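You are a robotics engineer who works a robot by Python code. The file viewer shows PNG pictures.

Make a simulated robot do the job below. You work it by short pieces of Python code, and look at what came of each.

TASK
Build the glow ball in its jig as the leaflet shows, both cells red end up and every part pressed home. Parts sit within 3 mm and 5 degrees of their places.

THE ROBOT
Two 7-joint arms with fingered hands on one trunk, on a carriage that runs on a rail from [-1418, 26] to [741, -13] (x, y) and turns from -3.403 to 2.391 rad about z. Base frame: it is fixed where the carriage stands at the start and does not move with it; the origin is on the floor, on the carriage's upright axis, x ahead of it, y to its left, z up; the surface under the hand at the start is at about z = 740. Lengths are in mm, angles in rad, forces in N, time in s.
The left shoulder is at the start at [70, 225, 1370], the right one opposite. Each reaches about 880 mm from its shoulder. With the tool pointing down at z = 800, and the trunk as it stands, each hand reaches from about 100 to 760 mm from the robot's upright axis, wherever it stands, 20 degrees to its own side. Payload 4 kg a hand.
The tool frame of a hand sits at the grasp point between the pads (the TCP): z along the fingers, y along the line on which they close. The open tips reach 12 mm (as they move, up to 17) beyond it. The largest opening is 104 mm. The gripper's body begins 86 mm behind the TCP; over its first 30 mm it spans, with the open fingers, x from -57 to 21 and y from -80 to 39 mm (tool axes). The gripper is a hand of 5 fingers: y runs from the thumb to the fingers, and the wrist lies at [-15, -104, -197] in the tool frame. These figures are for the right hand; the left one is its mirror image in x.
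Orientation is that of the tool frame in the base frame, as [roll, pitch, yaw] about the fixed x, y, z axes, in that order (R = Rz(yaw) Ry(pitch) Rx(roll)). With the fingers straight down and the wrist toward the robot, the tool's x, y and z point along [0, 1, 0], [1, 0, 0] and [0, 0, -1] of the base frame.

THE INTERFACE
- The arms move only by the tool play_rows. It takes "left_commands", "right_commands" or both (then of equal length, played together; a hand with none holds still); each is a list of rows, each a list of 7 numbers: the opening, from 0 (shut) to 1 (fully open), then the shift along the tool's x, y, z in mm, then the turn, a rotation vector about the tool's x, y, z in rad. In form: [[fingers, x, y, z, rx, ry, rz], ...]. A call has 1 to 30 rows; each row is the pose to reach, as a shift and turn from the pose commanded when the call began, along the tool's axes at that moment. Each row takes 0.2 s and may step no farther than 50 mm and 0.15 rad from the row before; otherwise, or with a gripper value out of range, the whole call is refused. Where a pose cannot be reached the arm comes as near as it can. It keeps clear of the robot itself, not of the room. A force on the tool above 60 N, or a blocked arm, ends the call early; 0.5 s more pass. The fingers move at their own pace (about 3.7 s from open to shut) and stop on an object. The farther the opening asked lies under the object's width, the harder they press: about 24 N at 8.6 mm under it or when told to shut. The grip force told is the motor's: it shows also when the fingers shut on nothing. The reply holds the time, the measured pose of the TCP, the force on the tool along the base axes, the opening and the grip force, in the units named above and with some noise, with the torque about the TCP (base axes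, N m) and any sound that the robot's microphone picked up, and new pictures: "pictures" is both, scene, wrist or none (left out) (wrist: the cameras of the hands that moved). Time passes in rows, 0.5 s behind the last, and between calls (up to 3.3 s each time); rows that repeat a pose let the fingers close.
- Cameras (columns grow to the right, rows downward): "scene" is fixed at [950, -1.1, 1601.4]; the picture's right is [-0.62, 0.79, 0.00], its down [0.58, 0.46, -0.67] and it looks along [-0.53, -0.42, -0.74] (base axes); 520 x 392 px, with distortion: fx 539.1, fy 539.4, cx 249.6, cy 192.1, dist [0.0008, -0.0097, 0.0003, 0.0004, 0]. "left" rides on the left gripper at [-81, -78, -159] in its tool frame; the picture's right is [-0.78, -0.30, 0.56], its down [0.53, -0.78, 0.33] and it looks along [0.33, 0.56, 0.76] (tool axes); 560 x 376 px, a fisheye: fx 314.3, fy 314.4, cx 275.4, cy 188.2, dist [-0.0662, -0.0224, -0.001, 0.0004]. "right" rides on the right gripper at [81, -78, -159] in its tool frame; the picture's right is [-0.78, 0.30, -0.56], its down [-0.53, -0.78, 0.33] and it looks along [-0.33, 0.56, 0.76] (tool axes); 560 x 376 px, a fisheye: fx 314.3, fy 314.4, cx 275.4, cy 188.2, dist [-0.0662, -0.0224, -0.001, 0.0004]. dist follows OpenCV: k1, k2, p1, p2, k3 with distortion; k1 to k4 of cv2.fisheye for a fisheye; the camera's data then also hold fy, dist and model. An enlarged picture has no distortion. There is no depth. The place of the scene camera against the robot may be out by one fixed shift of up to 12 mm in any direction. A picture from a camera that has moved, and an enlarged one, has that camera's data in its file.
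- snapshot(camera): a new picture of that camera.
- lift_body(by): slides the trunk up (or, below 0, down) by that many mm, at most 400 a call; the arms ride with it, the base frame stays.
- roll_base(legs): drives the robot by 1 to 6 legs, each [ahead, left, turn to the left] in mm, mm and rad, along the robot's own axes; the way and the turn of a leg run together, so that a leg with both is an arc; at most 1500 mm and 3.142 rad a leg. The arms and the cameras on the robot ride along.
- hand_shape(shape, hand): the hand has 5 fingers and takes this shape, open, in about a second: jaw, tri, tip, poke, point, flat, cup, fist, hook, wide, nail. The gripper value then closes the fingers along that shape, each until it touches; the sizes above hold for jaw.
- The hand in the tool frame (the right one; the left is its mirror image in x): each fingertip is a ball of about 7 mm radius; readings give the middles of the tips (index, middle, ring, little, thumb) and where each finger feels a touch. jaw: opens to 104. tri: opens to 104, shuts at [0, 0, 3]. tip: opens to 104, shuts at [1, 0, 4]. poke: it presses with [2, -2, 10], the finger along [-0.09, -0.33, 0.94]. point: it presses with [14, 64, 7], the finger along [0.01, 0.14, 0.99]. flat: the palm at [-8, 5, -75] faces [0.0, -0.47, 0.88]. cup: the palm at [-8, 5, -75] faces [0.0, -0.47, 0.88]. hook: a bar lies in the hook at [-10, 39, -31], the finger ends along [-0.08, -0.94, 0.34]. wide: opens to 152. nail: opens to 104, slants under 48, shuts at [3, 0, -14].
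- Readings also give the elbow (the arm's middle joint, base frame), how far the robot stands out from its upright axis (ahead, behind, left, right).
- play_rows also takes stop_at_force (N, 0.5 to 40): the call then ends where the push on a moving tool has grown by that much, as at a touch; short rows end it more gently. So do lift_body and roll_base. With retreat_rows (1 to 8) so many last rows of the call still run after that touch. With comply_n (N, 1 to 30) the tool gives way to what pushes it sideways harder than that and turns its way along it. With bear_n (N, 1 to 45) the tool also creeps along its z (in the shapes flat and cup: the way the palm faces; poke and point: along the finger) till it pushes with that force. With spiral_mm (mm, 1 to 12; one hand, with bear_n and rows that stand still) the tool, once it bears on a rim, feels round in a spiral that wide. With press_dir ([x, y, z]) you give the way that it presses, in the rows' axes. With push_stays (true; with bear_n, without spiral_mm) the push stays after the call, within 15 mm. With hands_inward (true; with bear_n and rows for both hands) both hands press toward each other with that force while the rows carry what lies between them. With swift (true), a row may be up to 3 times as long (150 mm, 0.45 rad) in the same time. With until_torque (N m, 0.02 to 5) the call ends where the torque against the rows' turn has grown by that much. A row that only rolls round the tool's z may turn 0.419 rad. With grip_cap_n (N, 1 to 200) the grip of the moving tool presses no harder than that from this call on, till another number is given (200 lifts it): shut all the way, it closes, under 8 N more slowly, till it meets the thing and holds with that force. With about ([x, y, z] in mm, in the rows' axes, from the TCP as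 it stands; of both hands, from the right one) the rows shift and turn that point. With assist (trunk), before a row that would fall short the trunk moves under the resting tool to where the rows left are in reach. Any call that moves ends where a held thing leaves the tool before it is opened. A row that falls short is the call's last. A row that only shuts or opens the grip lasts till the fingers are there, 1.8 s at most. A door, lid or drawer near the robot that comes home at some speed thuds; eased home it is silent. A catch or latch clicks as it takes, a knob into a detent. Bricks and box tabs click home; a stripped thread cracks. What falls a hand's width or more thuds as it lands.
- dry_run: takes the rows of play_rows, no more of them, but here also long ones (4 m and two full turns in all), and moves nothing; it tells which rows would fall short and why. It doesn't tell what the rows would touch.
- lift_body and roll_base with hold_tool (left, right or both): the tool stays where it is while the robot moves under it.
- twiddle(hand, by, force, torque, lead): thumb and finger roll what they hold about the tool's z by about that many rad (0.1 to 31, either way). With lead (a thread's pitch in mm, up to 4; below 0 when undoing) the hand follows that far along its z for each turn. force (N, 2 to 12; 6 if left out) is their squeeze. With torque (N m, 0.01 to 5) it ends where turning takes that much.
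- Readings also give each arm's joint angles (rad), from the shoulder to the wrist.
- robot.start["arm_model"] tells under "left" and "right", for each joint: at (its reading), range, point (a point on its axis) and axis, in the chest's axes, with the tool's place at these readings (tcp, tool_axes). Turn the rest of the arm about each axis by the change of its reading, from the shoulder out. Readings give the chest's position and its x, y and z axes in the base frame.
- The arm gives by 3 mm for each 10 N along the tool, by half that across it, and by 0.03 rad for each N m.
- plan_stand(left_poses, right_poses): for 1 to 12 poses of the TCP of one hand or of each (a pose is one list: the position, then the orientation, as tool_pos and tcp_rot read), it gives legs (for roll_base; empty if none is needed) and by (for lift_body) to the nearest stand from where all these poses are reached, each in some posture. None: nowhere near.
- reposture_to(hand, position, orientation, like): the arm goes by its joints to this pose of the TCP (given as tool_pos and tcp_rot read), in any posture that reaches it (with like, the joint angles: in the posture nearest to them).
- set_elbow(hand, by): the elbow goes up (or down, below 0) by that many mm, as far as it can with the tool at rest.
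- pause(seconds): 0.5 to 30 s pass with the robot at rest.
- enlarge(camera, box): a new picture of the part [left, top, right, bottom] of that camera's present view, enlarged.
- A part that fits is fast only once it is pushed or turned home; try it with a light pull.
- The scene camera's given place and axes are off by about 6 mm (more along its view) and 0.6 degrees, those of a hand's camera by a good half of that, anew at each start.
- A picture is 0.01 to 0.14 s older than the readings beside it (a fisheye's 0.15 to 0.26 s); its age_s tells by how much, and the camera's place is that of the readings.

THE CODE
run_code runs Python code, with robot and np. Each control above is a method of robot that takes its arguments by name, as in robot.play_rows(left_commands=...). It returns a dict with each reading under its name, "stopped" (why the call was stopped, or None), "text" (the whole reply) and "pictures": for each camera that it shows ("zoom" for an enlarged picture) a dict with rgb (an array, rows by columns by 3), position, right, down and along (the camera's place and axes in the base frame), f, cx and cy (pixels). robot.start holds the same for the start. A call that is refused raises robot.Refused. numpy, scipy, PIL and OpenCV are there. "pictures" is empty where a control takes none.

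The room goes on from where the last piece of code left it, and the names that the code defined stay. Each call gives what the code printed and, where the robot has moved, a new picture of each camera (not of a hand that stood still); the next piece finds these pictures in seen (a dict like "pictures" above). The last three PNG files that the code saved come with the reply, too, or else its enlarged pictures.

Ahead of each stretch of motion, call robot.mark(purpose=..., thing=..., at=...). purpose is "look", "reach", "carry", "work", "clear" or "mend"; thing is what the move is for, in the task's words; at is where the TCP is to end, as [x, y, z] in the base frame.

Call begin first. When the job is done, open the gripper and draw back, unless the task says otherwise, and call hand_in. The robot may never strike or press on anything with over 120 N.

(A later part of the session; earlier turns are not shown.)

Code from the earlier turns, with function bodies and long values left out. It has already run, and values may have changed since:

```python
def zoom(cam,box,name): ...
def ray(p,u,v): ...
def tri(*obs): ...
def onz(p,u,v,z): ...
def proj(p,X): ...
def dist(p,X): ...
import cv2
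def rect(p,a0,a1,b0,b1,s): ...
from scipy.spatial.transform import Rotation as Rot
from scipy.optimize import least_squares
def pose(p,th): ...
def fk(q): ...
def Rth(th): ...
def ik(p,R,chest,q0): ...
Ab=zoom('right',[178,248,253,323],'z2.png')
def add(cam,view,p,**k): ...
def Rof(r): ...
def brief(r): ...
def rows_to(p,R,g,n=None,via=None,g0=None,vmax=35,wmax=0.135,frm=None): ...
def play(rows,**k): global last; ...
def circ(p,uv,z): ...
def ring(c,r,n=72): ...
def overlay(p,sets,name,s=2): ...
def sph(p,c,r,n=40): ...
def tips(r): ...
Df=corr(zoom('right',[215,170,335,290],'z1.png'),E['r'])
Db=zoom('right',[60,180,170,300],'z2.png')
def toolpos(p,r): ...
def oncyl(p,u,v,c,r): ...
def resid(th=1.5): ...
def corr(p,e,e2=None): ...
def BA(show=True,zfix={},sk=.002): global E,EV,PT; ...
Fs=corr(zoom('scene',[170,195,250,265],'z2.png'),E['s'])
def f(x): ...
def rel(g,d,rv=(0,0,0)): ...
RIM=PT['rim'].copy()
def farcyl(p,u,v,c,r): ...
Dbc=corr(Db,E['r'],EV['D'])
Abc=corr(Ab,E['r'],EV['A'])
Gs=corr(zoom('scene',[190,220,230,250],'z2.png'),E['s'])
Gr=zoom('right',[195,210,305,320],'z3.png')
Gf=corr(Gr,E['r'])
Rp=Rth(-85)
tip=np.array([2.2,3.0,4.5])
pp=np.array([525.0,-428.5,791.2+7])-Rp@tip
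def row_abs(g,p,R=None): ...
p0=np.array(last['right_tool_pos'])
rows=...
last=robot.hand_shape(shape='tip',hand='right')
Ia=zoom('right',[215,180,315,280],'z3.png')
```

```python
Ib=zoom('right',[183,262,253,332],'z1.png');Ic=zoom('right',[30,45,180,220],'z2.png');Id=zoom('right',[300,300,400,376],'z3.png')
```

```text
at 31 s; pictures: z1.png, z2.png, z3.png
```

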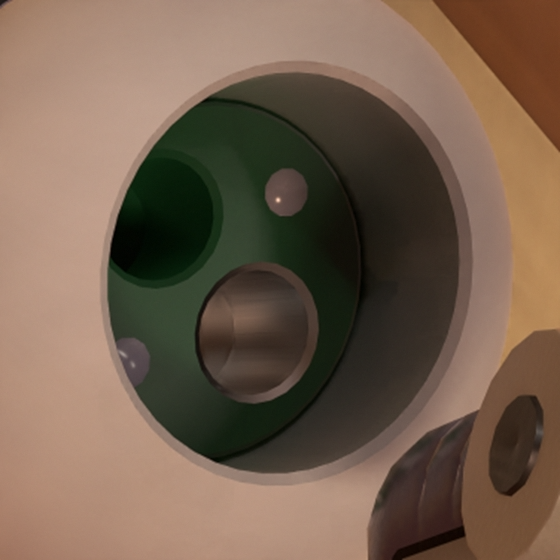

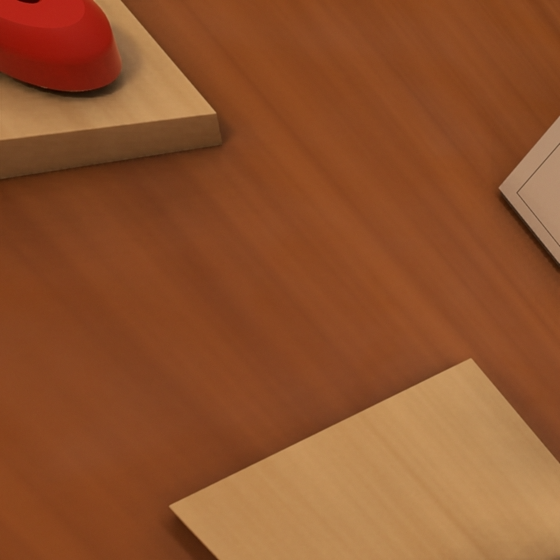

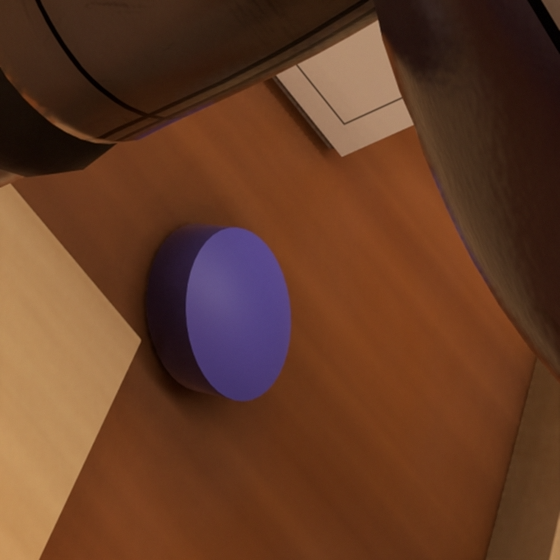

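```python
add('r','I',Ic,cb=(169,506),ca=(471,358.5));add('r','I',Id,cd=(141,341));add('r','I',Ia,c1=(292,192))
rimpts=[(295,61),(100.5,290),(280,485),(473,255),(160,123),(420,113),(424,412),(150,424)]
c,rr,e=circ(Ib,rimpts,818);print(c,rr,e);add('r','I',Ib,rim=tuple(proj(Ib,c)))
BA();resid()
RIM=PT['rim'].copy()
If=corr(Ib,E['r'],EV['I']);Iaf=corr(Ia,E['r'],EV['I'])
print('rim',circ(If,rimpts,RIM[2]))
for z in (793,792,791,790):
    a=onz(If,286.5,191.5,z+.9);b=onz(If,129,362,z+.9)
    print(z,'leds',((a+b)/2).round(2),np.linalg.norm(a-b).round(2),'metal',circ(If,[(262,262),(318,328),(252,403),(194,338),(302,281),(298,381)],z),'green',circ(If,[(223,215),(156,288),(165,148),(203,266),(207,166)],z),'edge',circ(If,[(212,101),(310,142),(358,260),(320,394),(222,458)],z-.5))
bm=circ(If,[(262,262),(318,328),(252,403),(194,338),(302,281),(298,381)],791.3)[0]
print('floor',farcyl(If,234,335,bm,6.4))
for z in (769,768.3,767.5): print('cell shoulder',circ(Iaf,[(286,162),(318,196),(291,229),(259,195)],z))
for z in (741,740,739): print('cell foot',circ(Iaf,[(183.5,232),(207,262),(190,252),(190,211)],z))
print('leaflet',onz(corr(Ic,E['r'],EV['I']),499,189,743),onz(corr(Id,E['r'],EV['I']),342,157,743))
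```

```text
[ 521.17 -434.51  818.  ] 19.28 0.19
rms 0.44 cost 49.2
s [-1.6  1.3 11.1] [-0.0027 -0.004  -0.0094  0.0007  0.0002  0.    ]
r [-2.3 -2.1 -3.2] [ 0.0027 -0.0026 -0.      0.001  -0.0002 -0.0008]
l [-1.8 -1.1  3.4] [ 0.0043 -0.0036  0.0007  0.0004  0.0004  0.0003]
 v 0 [-0.1  0.  -0.1] [ 0.     -0.0011 -0.0001]
 v A [-0.1 -1.5  2.4] [-0.0012 -0.0013 -0.0015]
 v B [ 0.6 -0.2  1.4] [0.0002 0.0012 0.001 ]
 v C [ 1.1  0.5 -0.8] [-0.0016  0.0028  0.007 ]
 v D [-0.1 -0.   0. ] [ 0.0006  0.0002 -0.0009]
 v E [ 2.   2.1 -1.2] [ 0.0178 -0.0145 -0.027 ]
 v F [0.2 0.2 0.2] [-0.0009  0.0006  0.0005]
 v I [-0.1 -0.3 -0.3] [0.001  0.0001 0.0009]
 v l0 [-0. -0.  0.] [ 0.0004 -0.0003  0.0001]
c1 [ 529.2 -541.5  769.7] [0.5 0.5 2.5]
c2 [ 411.4 -342.7  769.7] [0.4 0.4 2.5]
ca [ 663.3 -496.3  751.6] [0.5 0.5 2.5]
cap [ 343.2 -513.5  754.4] [0.6 0.6 2.6]
cb [ 665.7 -376.7  751.7] [0.5 0.4 2.5]
cc [ 366.1 -371.3  751.6] [0.5 0.5 2.5]
cd [ 363.9 -490.6  751.7] [0.5 0.6 2.5]
h1 [ 440.1 -407.3  751.7] [0.4 0.4 2.5]
h2 [ 400.1 -406.5  751.7] [0.4 0.5 2.5]
leda [ 631.6 -395.2  781.9] [0.4 0.4 2.5]
ledb [ 613.7 -411.3  781.9] [0.4 0.4 2.5]
rim [ 524.5 -433.8  815.8] [0.3 0.3 2.5]
r A rim [ 0.7 -1.7]
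rim (array([ 524.53, -433.85,  815.78]), np.float64(19.67), np.float64(0.18))
793 leds [ 524.88 -433.61  793.9 ] 23.65 metal (array([ 516.5 , -433.43,  793.  ]), np.float64(7.06), np.float64(0.03)) green (array([ 532.94, -433.98,  793.  ]), np.float64(7.09), np.float64(0.09)) edge (array([ 524.8 , -433.38,  792.5 ]), np.float64(18.19), np.float64(0.23))
792 leds [ 524.62 -433.91  792.9 ] 23.76 metal (array([ 516.21, -433.72,  792.  ]), np.float64(7.09), np.float64(0.03)) green (array([ 532.72, -434.28,  792.  ]), np.float64(7.13), np.float64(0.09)) edge (array([ 524.54, -433.67,  791.5 ]), np.float64(18.28), np.float64(0.23))
791 leds [ 524.36 -434.2   791.9 ] 23.87 metal (array([ 515.91, -434.01,  791.  ]), np.float64(7.13), np.float64(0.03)) green (array([ 532.5 , -434.58,  791.  ]), np.float64(7.16), np.float64(0.09)) edge (array([ 524.29, -433.96,  790.5 ]), np.float64(18.36), np.float64(0.23))
790 leds [ 524.1 -434.5  790.9] 23.98 metal (array([ 515.62, -434.31,  790.  ]), np.float64(7.16), np.float64(0.03)) green (array([ 532.28, -434.87,  790.  ]), np.float64(7.19), np.float64(0.09)) edge (array([ 524.03, -434.26,  789.5 ]), np.float64(18.44), np.float64(0.23))
floor [ 511.29778135 -438.2715596   768.90033731]
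cell shoulder (array([ 529.17, -540.81,  769.  ]), np.float64(6.23), np.float64(0.05))
cell shoulder (array([ 529.02, -541.31,  768.3 ]), np.float64(6.25), np.float64(0.05))
cell shoulder (array([ 528.85, -541.87,  767.5 ]), np.float64(6.27), np.float64(0.05))
cell foot (array([ 529.45, -540.57,  741.  ]), np.float64(5.63), np.float64(0.14))
cell foot (array([ 529.26, -541.2 ,  740.  ]), np.float64(5.65), np.float64(0.14))
cell foot (array([ 529.06, -541.83,  739.  ]), np.float64(5.67), np.float64(0.14))
leaflet [ 743.19940129 -581.56970641  743.        ] [ 320.01155331 -576.98706509  743.        ]
at 31 s; pictures: none, as the robot has not moved
```

```python
BM=np.array([516.0,-433.9,791.4]);BG=np.array([532.6,-434.45,791.4])
C1=np.array([529.1,-541.4,739.7])
Rc=Rth(-65);pg=np.r_[C1[:2],768.5]-Rc@[0.8,0,0]
robot.mark(purpose='reach',thing='first cell',at=pg.tolist())
rows=rows_to(pg,Rc,0.24,n=15,via=[[528,-535,852],pg+[0,0,50]])
r=play(rows)
last=robot.pause(seconds=0.5);print(last['right_tool_pos'],pg)
Jr=zoom('right',[230,205,310,285],'z1.png');Jf=corr(Jr,E['r']);Js=corr(zoom('scene',[144,205,194,243],'z2.png'),E['s'])
T=tips(last);print(T.round(1))
for p,n in((Jf,'z1.png'),(Js,'z2.png')): overlay(p,[ring(C1+[0,0,28.5],6.2,30),ring(C1,5.6,30),np.vstack([sph(p,T[i],7) for i in(0,4)])],n)
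```

```text
stopped: None
clock: 34.1
right_tool_pos: [528.3, -540.2, 767.6]
right_tcp_rot: [-3.138, -0.001, 0.434]
right_contact_force: [-0.4, -0.1, 1.0]
right_torque: [-0.04, 0.0, 0.02]
right_opening: 26.6
right_gripper_force: 0.1
right_shape: tip
right_fingertips: [[0.2, 19.1, 4.1], [-8.7, -4.6, -46.7], [-24.4, -7.5, -55.3], [-36.8, -9.1, -61.4], [0.3, -20.6, 2.2]]
right_joint angles: [-0.384, 0.429, 0.363, 1.831, -0.023, -1.215, 1.028]
right_elbow: [160.9, -374.6, 981.4]
right joints allow a turn about the tool's z of: [3.316, -1.222]
robot x, y, heading: [185.2, -0.7, 0.002]
chest position: [186.6, -4.2, 1271.7]
[528.1, -540.2, 767.8] [ 528.37495377 -541.73809461  768.5       ]
[[ 536.3 -557.4  763.6]
 [ 518.3 -539.9  814.5]
 [ 502.8 -543.9  823.1]
 [ 490.9 -547.6  829.2]
 [ 519.7 -521.4  765.7]]
at 35 s; pictures: scene, right, z1.png, z2.png
```

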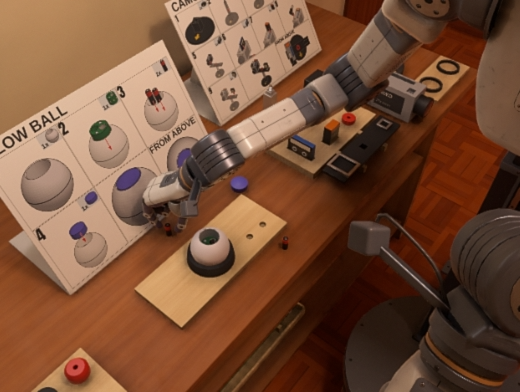

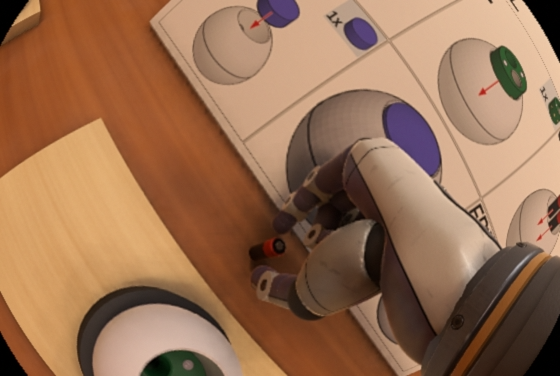

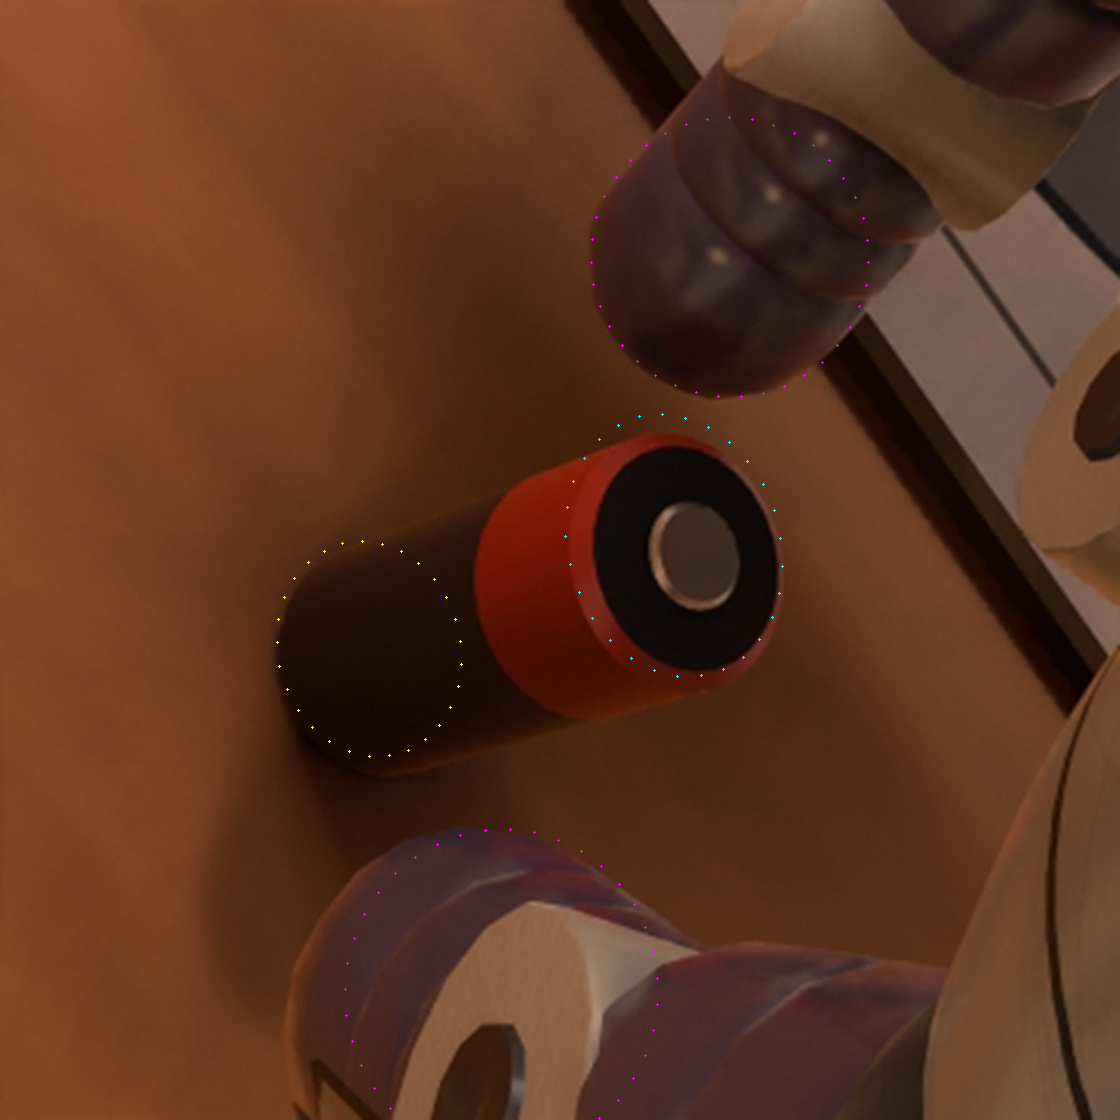

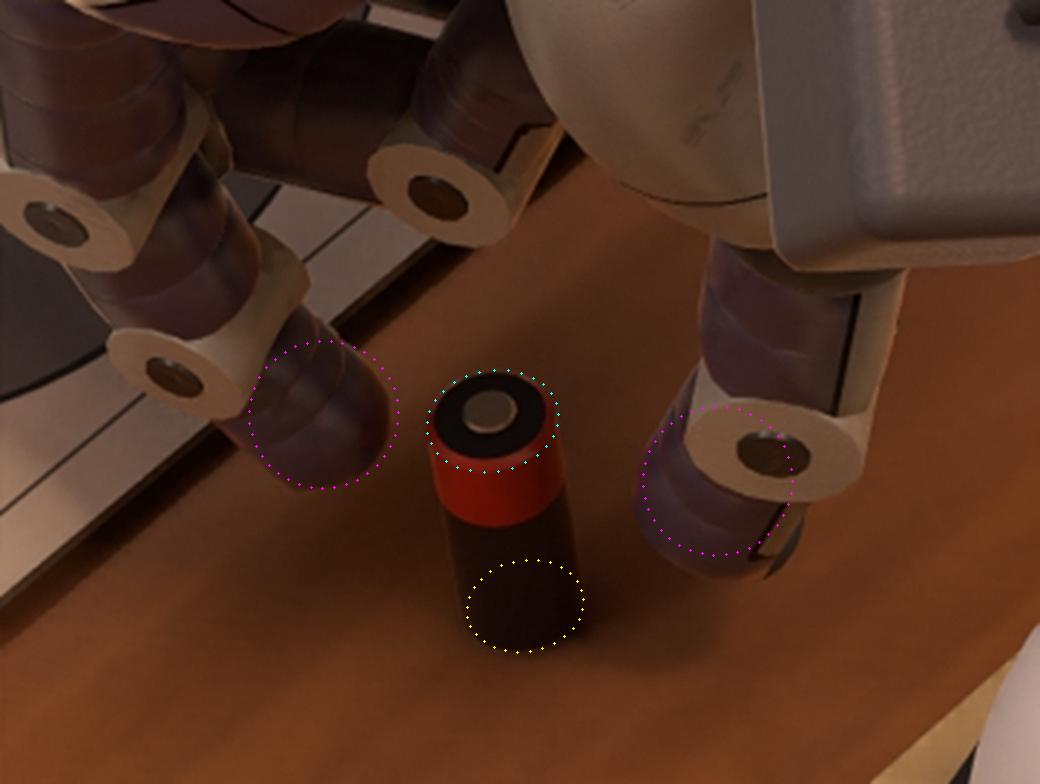

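```python
cJ=circ(Jf,[(331,217),(285,277),(392,288),(346,345.5),(303,324),(374,238)],768.2);print(cJ,Rof(last).T@(cJ[0]-toolpos(Jr,last)))
print('nub',onz(Jf,348.5,276.5,769.7))
r=play([[0,0,0.6,-0.6,0,0,0]]*4,grip_cap_n=7)
Kr=zoom('right',[230,205,310,285],'z1.png');Kf=corr(Kr,E['r']);Ks=corr(zoom('scene',[144,205,194,243],'z2.png'),E['s'])
```

```text
(array([ 528.35, -540.98,  768.2 ]), np.float64(6.11), np.float64(0.06)) [-1.76859584  2.23304218 -0.57083214]
nub [ 528.41263267 -541.0596769   769.7       ]
stopped: None
clock: 37.0
right_tool_pos: [529.8, -540.6, 768.1]
right_tcp_rot: [-3.138, -0.001, 0.434]
right_contact_force: [-0.3, 0.3, 0.1]
right_mean force: [0.2, 0.24, 0.15]
right_torque: [0.0, 0.02, 0.01]
right_opening: 9.4
right_gripper_force: 6.8
right_shape: tip
right_fingertips: [[0.9, 9.3, 3.9], [-8.4, -3.0, -56.6], [-23.9, -5.2, -64.1], [-35.7, -7.3, -68.7], [0.1, -12.0, 3.8]]
right_touch: [[-0.7, 6.1, 3.3], -, -, -, [-1.1, -6.0, 3.5]]
right_joint angles: [-0.382, 0.429, 0.365, 1.827, -0.023, -1.213, 1.026]
right_elbow: [158.6, -376.8, 980.1]
right joints allow a turn about the tool's z of: [3.316, -1.222]
robot x, y, heading: [185.2, -0.7, 0.002]
chest position: [186.6, -4.1, 1271.7]
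at 37 s; pictures: scene, right, z1.png, z2.png
```

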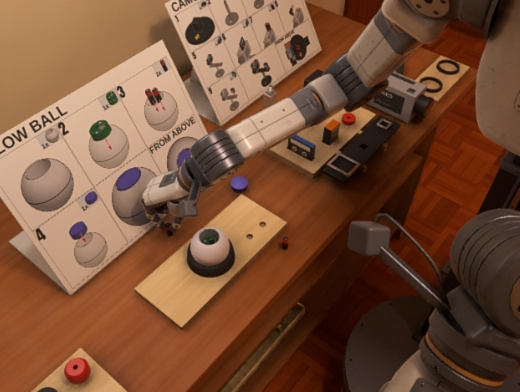

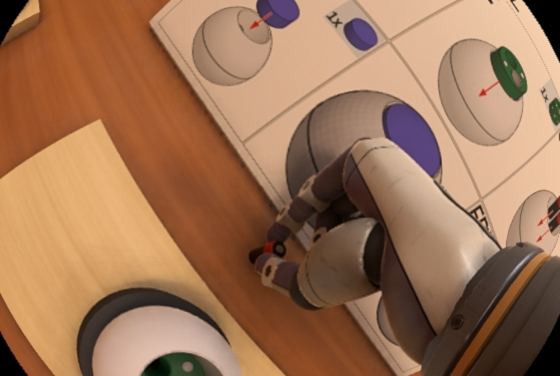

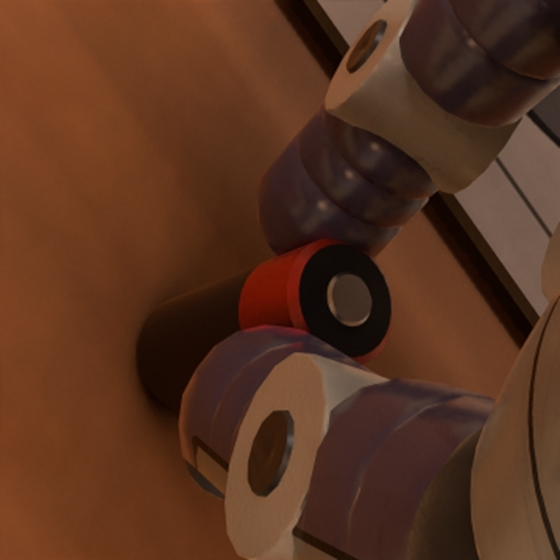

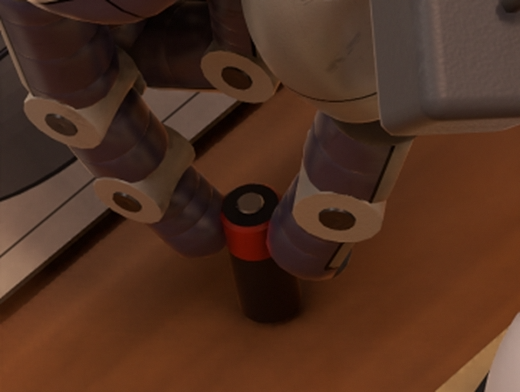

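```python
rK=last
print('nub',onz(Kf,350,298,769.7),onz(Ks,250.5,202.5,769.7),toolpos(Kr,last))
def incam(p,X): return np.stack([p['right'],p['down'],p['along']])@(np.asarray(X)-p['position'])
def fromcam(p,x): return p['position']+np.stack([p['right'],p['down'],p['along']],1)@x
nubK=incam(Kf,onz(Kf,350,298,769.7))
cell_t=np.array([-0.8,-0.3,28.4])
Ri=Rth(-70);ph=np.r_[BG[:2],RIM[2]-1]-Ri@cell_t;print(ph)
robot.mark(purpose='carry',thing='first cell',at=(ph-[0,0,18]).tolist())
p0=np.array(last['right_tool_pos'])
rows=rows_to(ph,Ri,0,via=[p0+[0,0,100],ph+[0,-35,25],ph+[0,0,45]],vmax=24)
R0=Rof(last);print(np.array([p0+R0@np.array(x[1:4])-[0,0,28.4] for x in rows]).round())
```

```text
nub [ 526.76101962 -541.0530372   769.7       ] [ 528.00361273 -541.01415236  769.7       ] [ 529.11528295 -539.60819662  767.63896295]
[ 533.45436014 -434.45829167  843.17695134]
[[ 530. -540.  750.]
 [ 530. -538.  769.]
 [ 530. -531.  792.]
 [ 531. -520.  809.]
 [ 531. -508.  822.]
 [ 532. -494.  831.]
 [ 532. -481.  837.]
 [ 533. -468.  840.]
 [ 533. -457.  841.]
 [ 533. -447.  840.]
 [ 533. -440.  835.]
 [ 533. -436.  827.]
 [ 533. -435.  819.]
 [ 533. -434.  815.]]
at 37 s; pictures: none, as the robot has not moved
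```

```python
r=play(rows)
last=robot.pause(seconds=0.5);print(last['right_tool_pos'],ph)
Lr=zoom('right',[215,210,310,305],'z1.png');Lf=corr(Lr,E['r']);Ls=corr(zoom('scene',[185,212,235,250],'z2.png'),E['s'])
```

```text
stopped: None
clock: 40.2
right_tool_pos: [531.5, -434.6, 842.3]
right_tcp_rot: [3.141, 0.0, 0.358]
right_contact_force: [-0.6, -0.8, -0.5]
right_torque: [0.01, 0.01, 0.01]
right_opening: 9.4
right_gripper_force: 6.7
right_shape: tip
right_fingertips: [[0.9, 9.3, 3.9], [-7.9, -1.7, -58.9], [-25.4, -4.9, -64.9], [-37.2, -5.5, -70.6], [0.5, -12.1, 2.6]]
right_touch: [[-0.4, 6.2, 4.1], -, -, -, [-1.1, -5.7, 3.3]]
right_joint angles: [-0.342, 0.356, 0.197, 2.182, -0.195, -1.628, 1.155]
right_elbow: [168.9, -352.9, 963.7]
right joints allow a turn about the tool's z of: [1.222, -1.571]
robot x, y, heading: [185.2, -0.7, 0.002]
chest position: [186.5, -4.1, 1271.7]
[531.6, -434.7, 842.5] [ 533.45436014 -434.45829167  843.17695134]
at 41 s; pictures: scene, right, z1.png, z2.png
```

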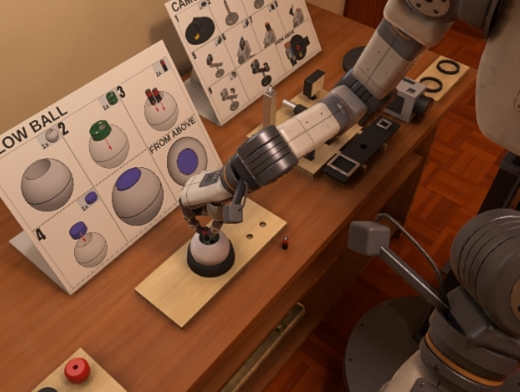

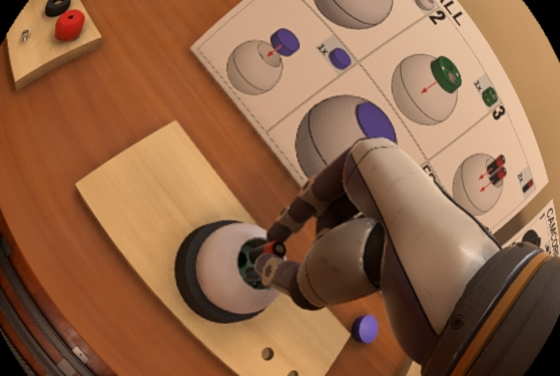

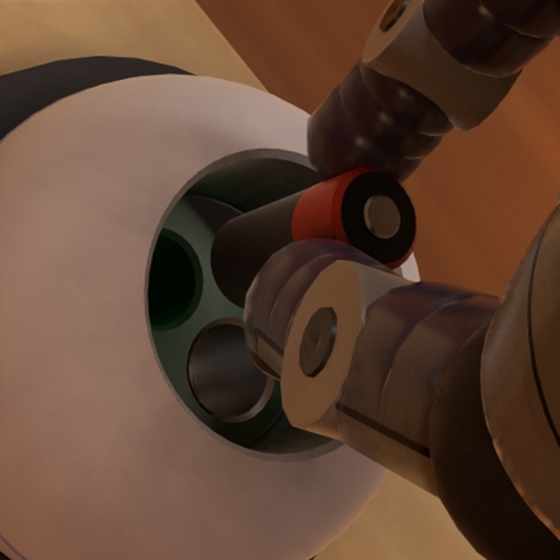

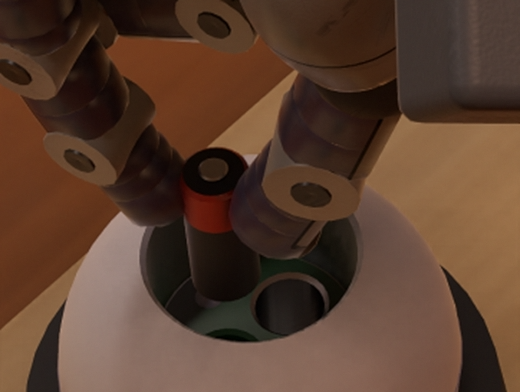

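```python
from scipy.ndimage import map_coordinates, gaussian_filter
def gam(p):
    q=dict(p);q['rgb']=(255*(p['rgb']/255.)**0.55).astype(np.uint8);return q
def arc(c,r,a0,a1,n=24,Rm=np.eye(3)):
    t=np.radians(np.linspace(a0,a1,n));return np.asarray(c,float)+np.c_[r*np.cos(t),r*np.sin(t),0*t]@Rm.T
def snap(p,S,w=5):
    im=gaussian_filter((p['rgb']/255.)**0.6,(1,1,0));uv=proj(p,S);t=np.gradient(uv,axis=0);t/=np.linalg.norm(t,axis=1)[:,None];n=np.c_[-t[:,1],t[:,0]]
    s=np.arange(-w,w+.01,.25);G=0
    for k in(-1.5,0,1.5):
        Q=uv[:,None]+s[None,:,None]*n[:,None]+k*t[:,None]
        G=G+np.stack([map_coordinates(im[...,c],[Q[...,1],Q[...,0]],order=3,mode='nearest') for c in range(3)],-1)
    g=np.linalg.norm(np.gradient(G,axis=1),axis=2);i=g.argmax(1);ok=(i>1)&(i<len(s)-2)
    return uv+s[i][:,None]*n,n,ok
def efit(model,x0,prior=None,ws=(6,4,2.5),masks=None):
    x=np.array(x0,float)
    for w in ws:
        Mx=model(x);SN=[snap(p,S,w) for p,S in Mx]
        SN=[(q,n,ok&(p['vis'](q) if 'vis' in p else True)) for (p,S),(q,n,ok) in zip(Mx,SN)]
        def f(x): return np.concatenate([((proj(p,S)-q)*n).sum(1)[ok] for (p,S),(q,n,ok) in zip(model(x),SN)]+([np.atleast_1d(prior(x))] if prior else []))
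        s=least_squares(f,x,loss='soft_l1',f_scale=.6,x_scale='jac');x=s.x
    return x,round(float(np.median(np.abs(s.fun))),2),len(s.fun)
def az(p,c): d=p['position']-c;return np.degrees(np.arctan2(d[1],d[0]))
def cellcurves(p,b,rv,D,full=True):
    Rm=Rot.from_rotvec([rv[0],rv[1],0]).as_matrix();u=Rm[:,2];a=az(p,b);r,hb,hr,hs,rd,hd,rn=D;b=np.asarray(b,float)
    side=lambda s:np.array([arc(b+h*u,r,a+s,a+s,1,Rm)[0] for h in np.linspace(3,26,16)])
    return [arc(b+hb*u,r,a-80,a+80,24,Rm),arc(b+hr*u,r,a-75,a+75,20,Rm),arc(b+hd*u,rd,a-110,a+110,24,Rm),arc(b+30*u,rn,a+80,a+280,14,Rm),side(88.5),side(-88.5)]
x,e,n=efit(lambda x:[(Jf,S) for S in cellcurves(Jf,[x[0],x[1],739.7],(0,0),x[2:9])]+[(Js,S) for S in cellcurves(Js,[x[9],x[10],739.7],(0,0),x[2:9])],[528.4,-541.0,6.15,.9,20,28.5,5.3,29.1,2.25,529,-541.4],prior=lambda x:[x[5]-28.5]);print(x.round(2),e,n);CD=x[2:9]
overlay(gam(Jf),cellcurves(Jf,[x[0],x[1],739.7],(0,0),CD),'z3.png',1.5)
def polyvis(*polys):
    return lambda q:np.array([all(cv2.pointPolygonTest(np.float32(P),(float(u),float(v)),False)<0 for P in polys) for u,v in q])
thumbL=[(238,330),(245,280),(285,236),(330,234),(420,275),(560,290),(560,560),(430,505),(280,435),(245,365)]
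Lf['vis']=polyvis(thumbL);Ls['vis']=polyvis([(224,205),(240,165),(290,80),(400,80),(370,220),(290,268),(236,250)],[(90,180),(150,110),(190,160),(190,215),(160,232),(120,225)])
def site(p,d,parts='rmg'):
    a=az(p,RIM);d=np.r_[d[:2],0];o=[]
    if 'r' in parts:o+=[arc(RIM+d,19.62,a-75,a+75,40)]
    if 'm' in parts:o+=[arc(BM+d,7.12,a+60,a+300,30)]
    if 'g' in parts:o+=[arc(BG+d,7.14,a+110,a+250,20)]
    return o
overlay(gam(Lf),site(Lf,[0,0])+cellcurves(Lf,[530.7,-434.7,814.1],(0,0),CD),'z1.png');overlay(gam(Ls),site(Ls,[0,0],'rm')+cellcurves(Ls,[530.7,-434.7,814.1],(0,0),CD),'z2.png')
```

```text
[ 528.48 -540.81    5.87    0.39   19.85   28.5     5.26   29.43    2.57
  529.26 -541.53] 0.32 213
at 41 s; pictures: z3.png, z1.png, z2.png
```

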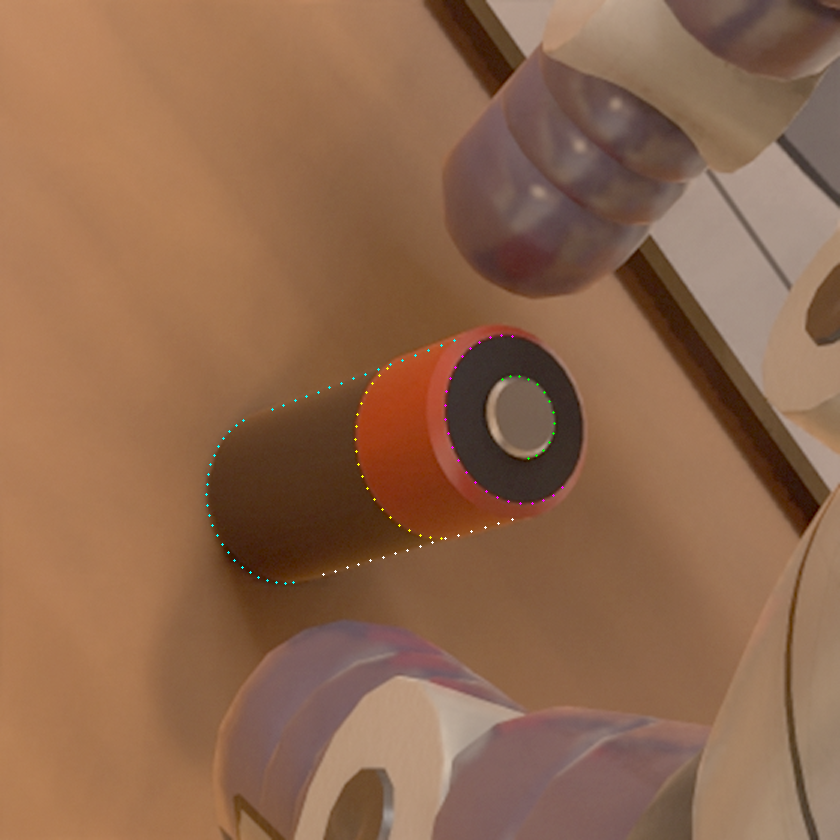

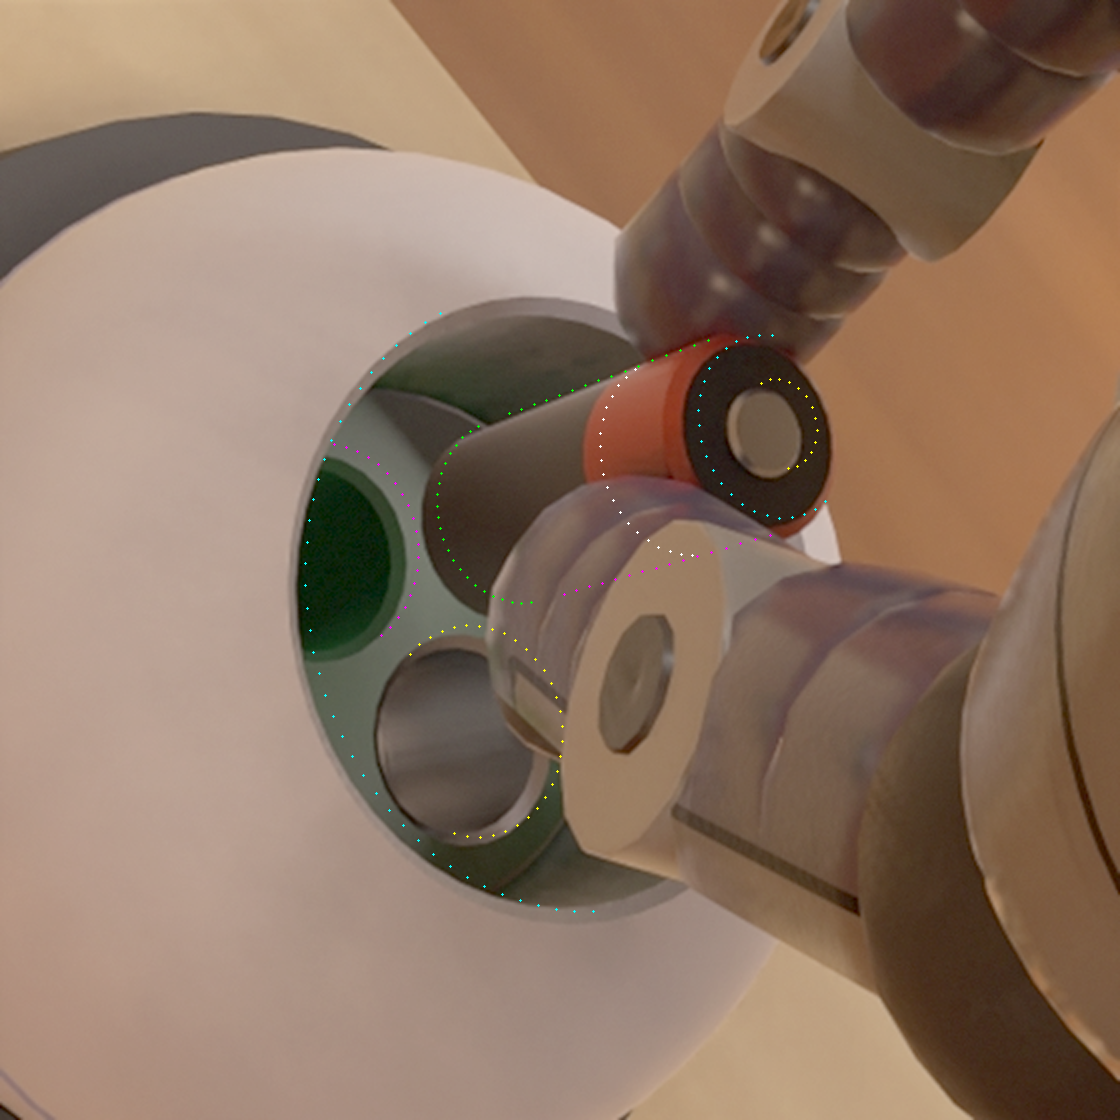

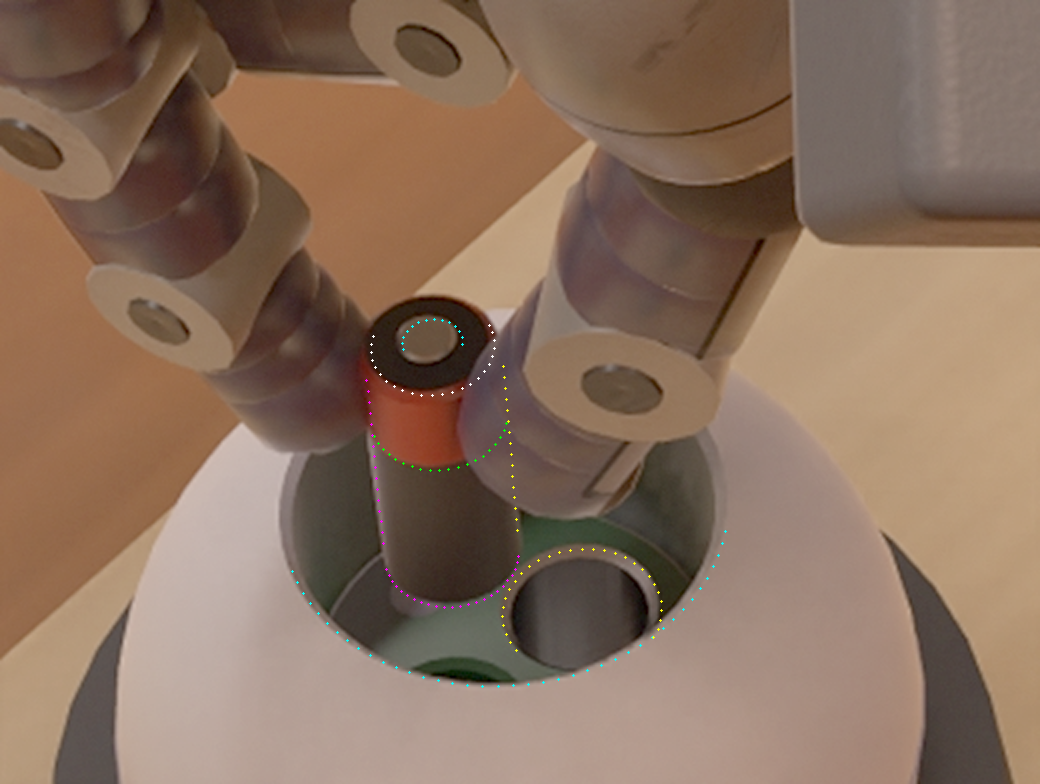

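```python
def shifted(p,d):
    q=dict(p);q['position']=p['position']-np.r_[d[:2],0];return q
def anchor(p,duv,parts):
    uv=proj(p,BM)+duv;d0=(onz(p,*uv,BM[2])-BM)[:2]
    d,e,n=efit(lambda d:[(p,S) for S in site(p,d,parts)],d0,ws=(2.5,2,2));print('anchor',d.round(2),e,n);return shifted(p,d)
def fitcell(ps,b0,zs=.4):
    x,e,n=efit(lambda x:[(p,S) for p in ps for S in cellcurves(p,x[:3],x[3:5],CD)],[*b0,0,0],prior=lambda x:[(x[2]-b0[2])/zs]*25)
    print('cell',x[:3].round(2),'tilt deg',np.degrees(x[3:]).round(2),e,n);return x
La=anchor(Lf,[-6,5],'mg');Lb=anchor(Ls,[-1,-1.5],'m')
x1=fitcell([La],[531,-434.6,814.1],.05);x2=fitcell([Lb],[530.7,-434.7,814.1],.05);x=fitcell([La,Lb],[530.9,-434.6,814.1])
overlay(gam(La),site(La,[0,0])+cellcurves(La,x[:3],x[3:],CD),'z1.png',1.5);overlay(gam(Lb),site(Lb,[0,0],'rmg')+cellcurves(Lb,x[:3],x[3:],CD),'z2.png')
print(BG)
```

```text
anchor [0.25 1.2 ] 0.26 36
anchor [-0.27 -0.58] 0.19 29
cell [ 530.76 -434.41  814.1 ] tilt deg [0.5  0.25] 0.25 99
cell [ 530.75 -434.43  814.1 ] tilt deg [0.85 0.47] 0.21 92
cell [ 530.74 -434.42  814.07] tilt deg [0.63 0.31] 0.27 165
[ 532.6  -434.45  791.4 ]
at 41 s; pictures: z1.png, z2.png
```

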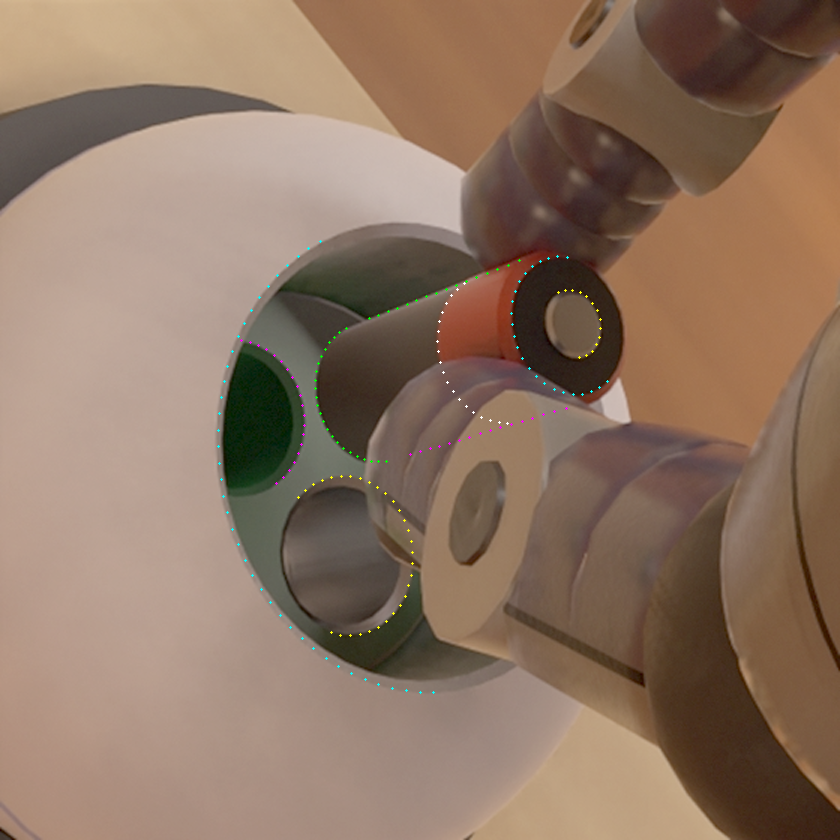

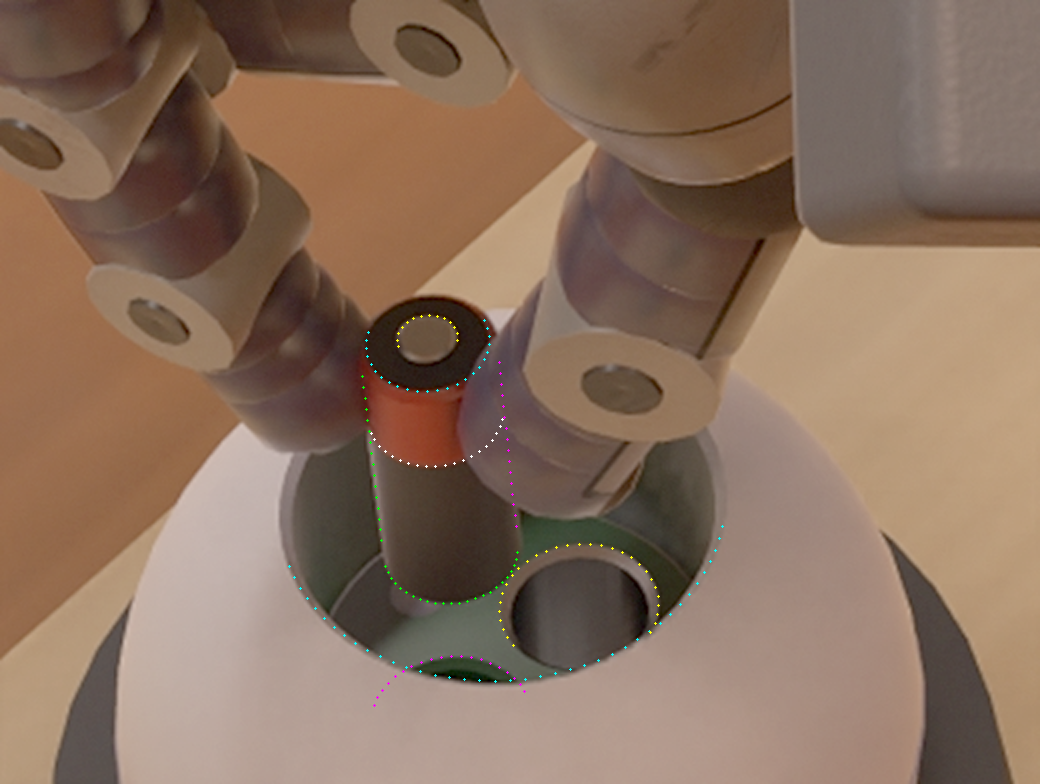

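```python
d=np.r_[(BG-x[:3])[:2],0];pL=np.array(last['right_tool_pos']);xL=x.copy();cellcam=incam(La,x[:3])
rows=[rel(0,d*min(1,z/7)+[0,0,-z]) for z in (3,7,11,14,16,17)]
r=play(rows,stop_at_force=3)
last=robot.pause(seconds=0.5);print(last['right_tool_pos'],np.array(last['right_tool_pos'])-pL,last['right_mean force'])
Mr=zoom('right',[215,210,310,305],'z1.png');Mf=corr(Mr,E['r']);Ms=corr(zoom('scene',[185,212,235,250],'z2.png'),E['s'])
b0=xL[:3]+np.array(last['right_tool_pos'])-pL
overlay(gam(Mf),site(Mf,[0.25,1.2]),'z1.png');Mb=shifted(Ms,[-.27,-.58]);overlay(gam(Mb),site(Mb,[0,0],'rm')+cellcurves(Mb,b0,xL[3:],CD),'z2.png')
```

```text
stopped: stopped in row 6 (right hand): the force on the tool changed by as much as was asked; the commanded pose now lies on the row's line, as far along as the tool got
clock: 42.6
right_tool_pos: [533.3, -435.5, 828.7]
right_tcp_rot: [3.141, 0.0, 0.356]
right_contact_force: [-0.3, -0.3, 0.5]
right_torque: [0.0, -0.03, 0.01]
right_opening: 9.4
right_gripper_force: 6.7
right_shape: tip
right_fingertips: [[0.9, 9.3, 3.9], [-7.9, -1.7, -58.9], [-25.4, -4.9, -64.9], [-37.2, -5.5, -70.6], [-0.4, -11.6, 3.0]]
right_touch: [[-0.4, 6.3, 5.0], -, -, -, [-1.1, -6.5, 2.9]]
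right_joint angles: [-0.344, 0.344, 0.185, 2.14, -0.211, -1.585, 1.168]
right_elbow: [168.1, -345.5, 963.4]
right joints allow a turn about the tool's z of: [1.222, -1.571]
robot x, y, heading: [185.2, -0.7, 0.002]
chest position: [186.5, -4.0, 1271.7]
stopped in row 6 (right hand): the force on the tool changed by as much as was asked; the commanded pose now lies on the row's line, as far along as the tool got
[533.3, -435.6, 828.7] [  1.7  -0.9 -13.8] [-0.16, 0.31, 0.41]
at 43 s; pictures: scene, right, z1.png, z2.png
```

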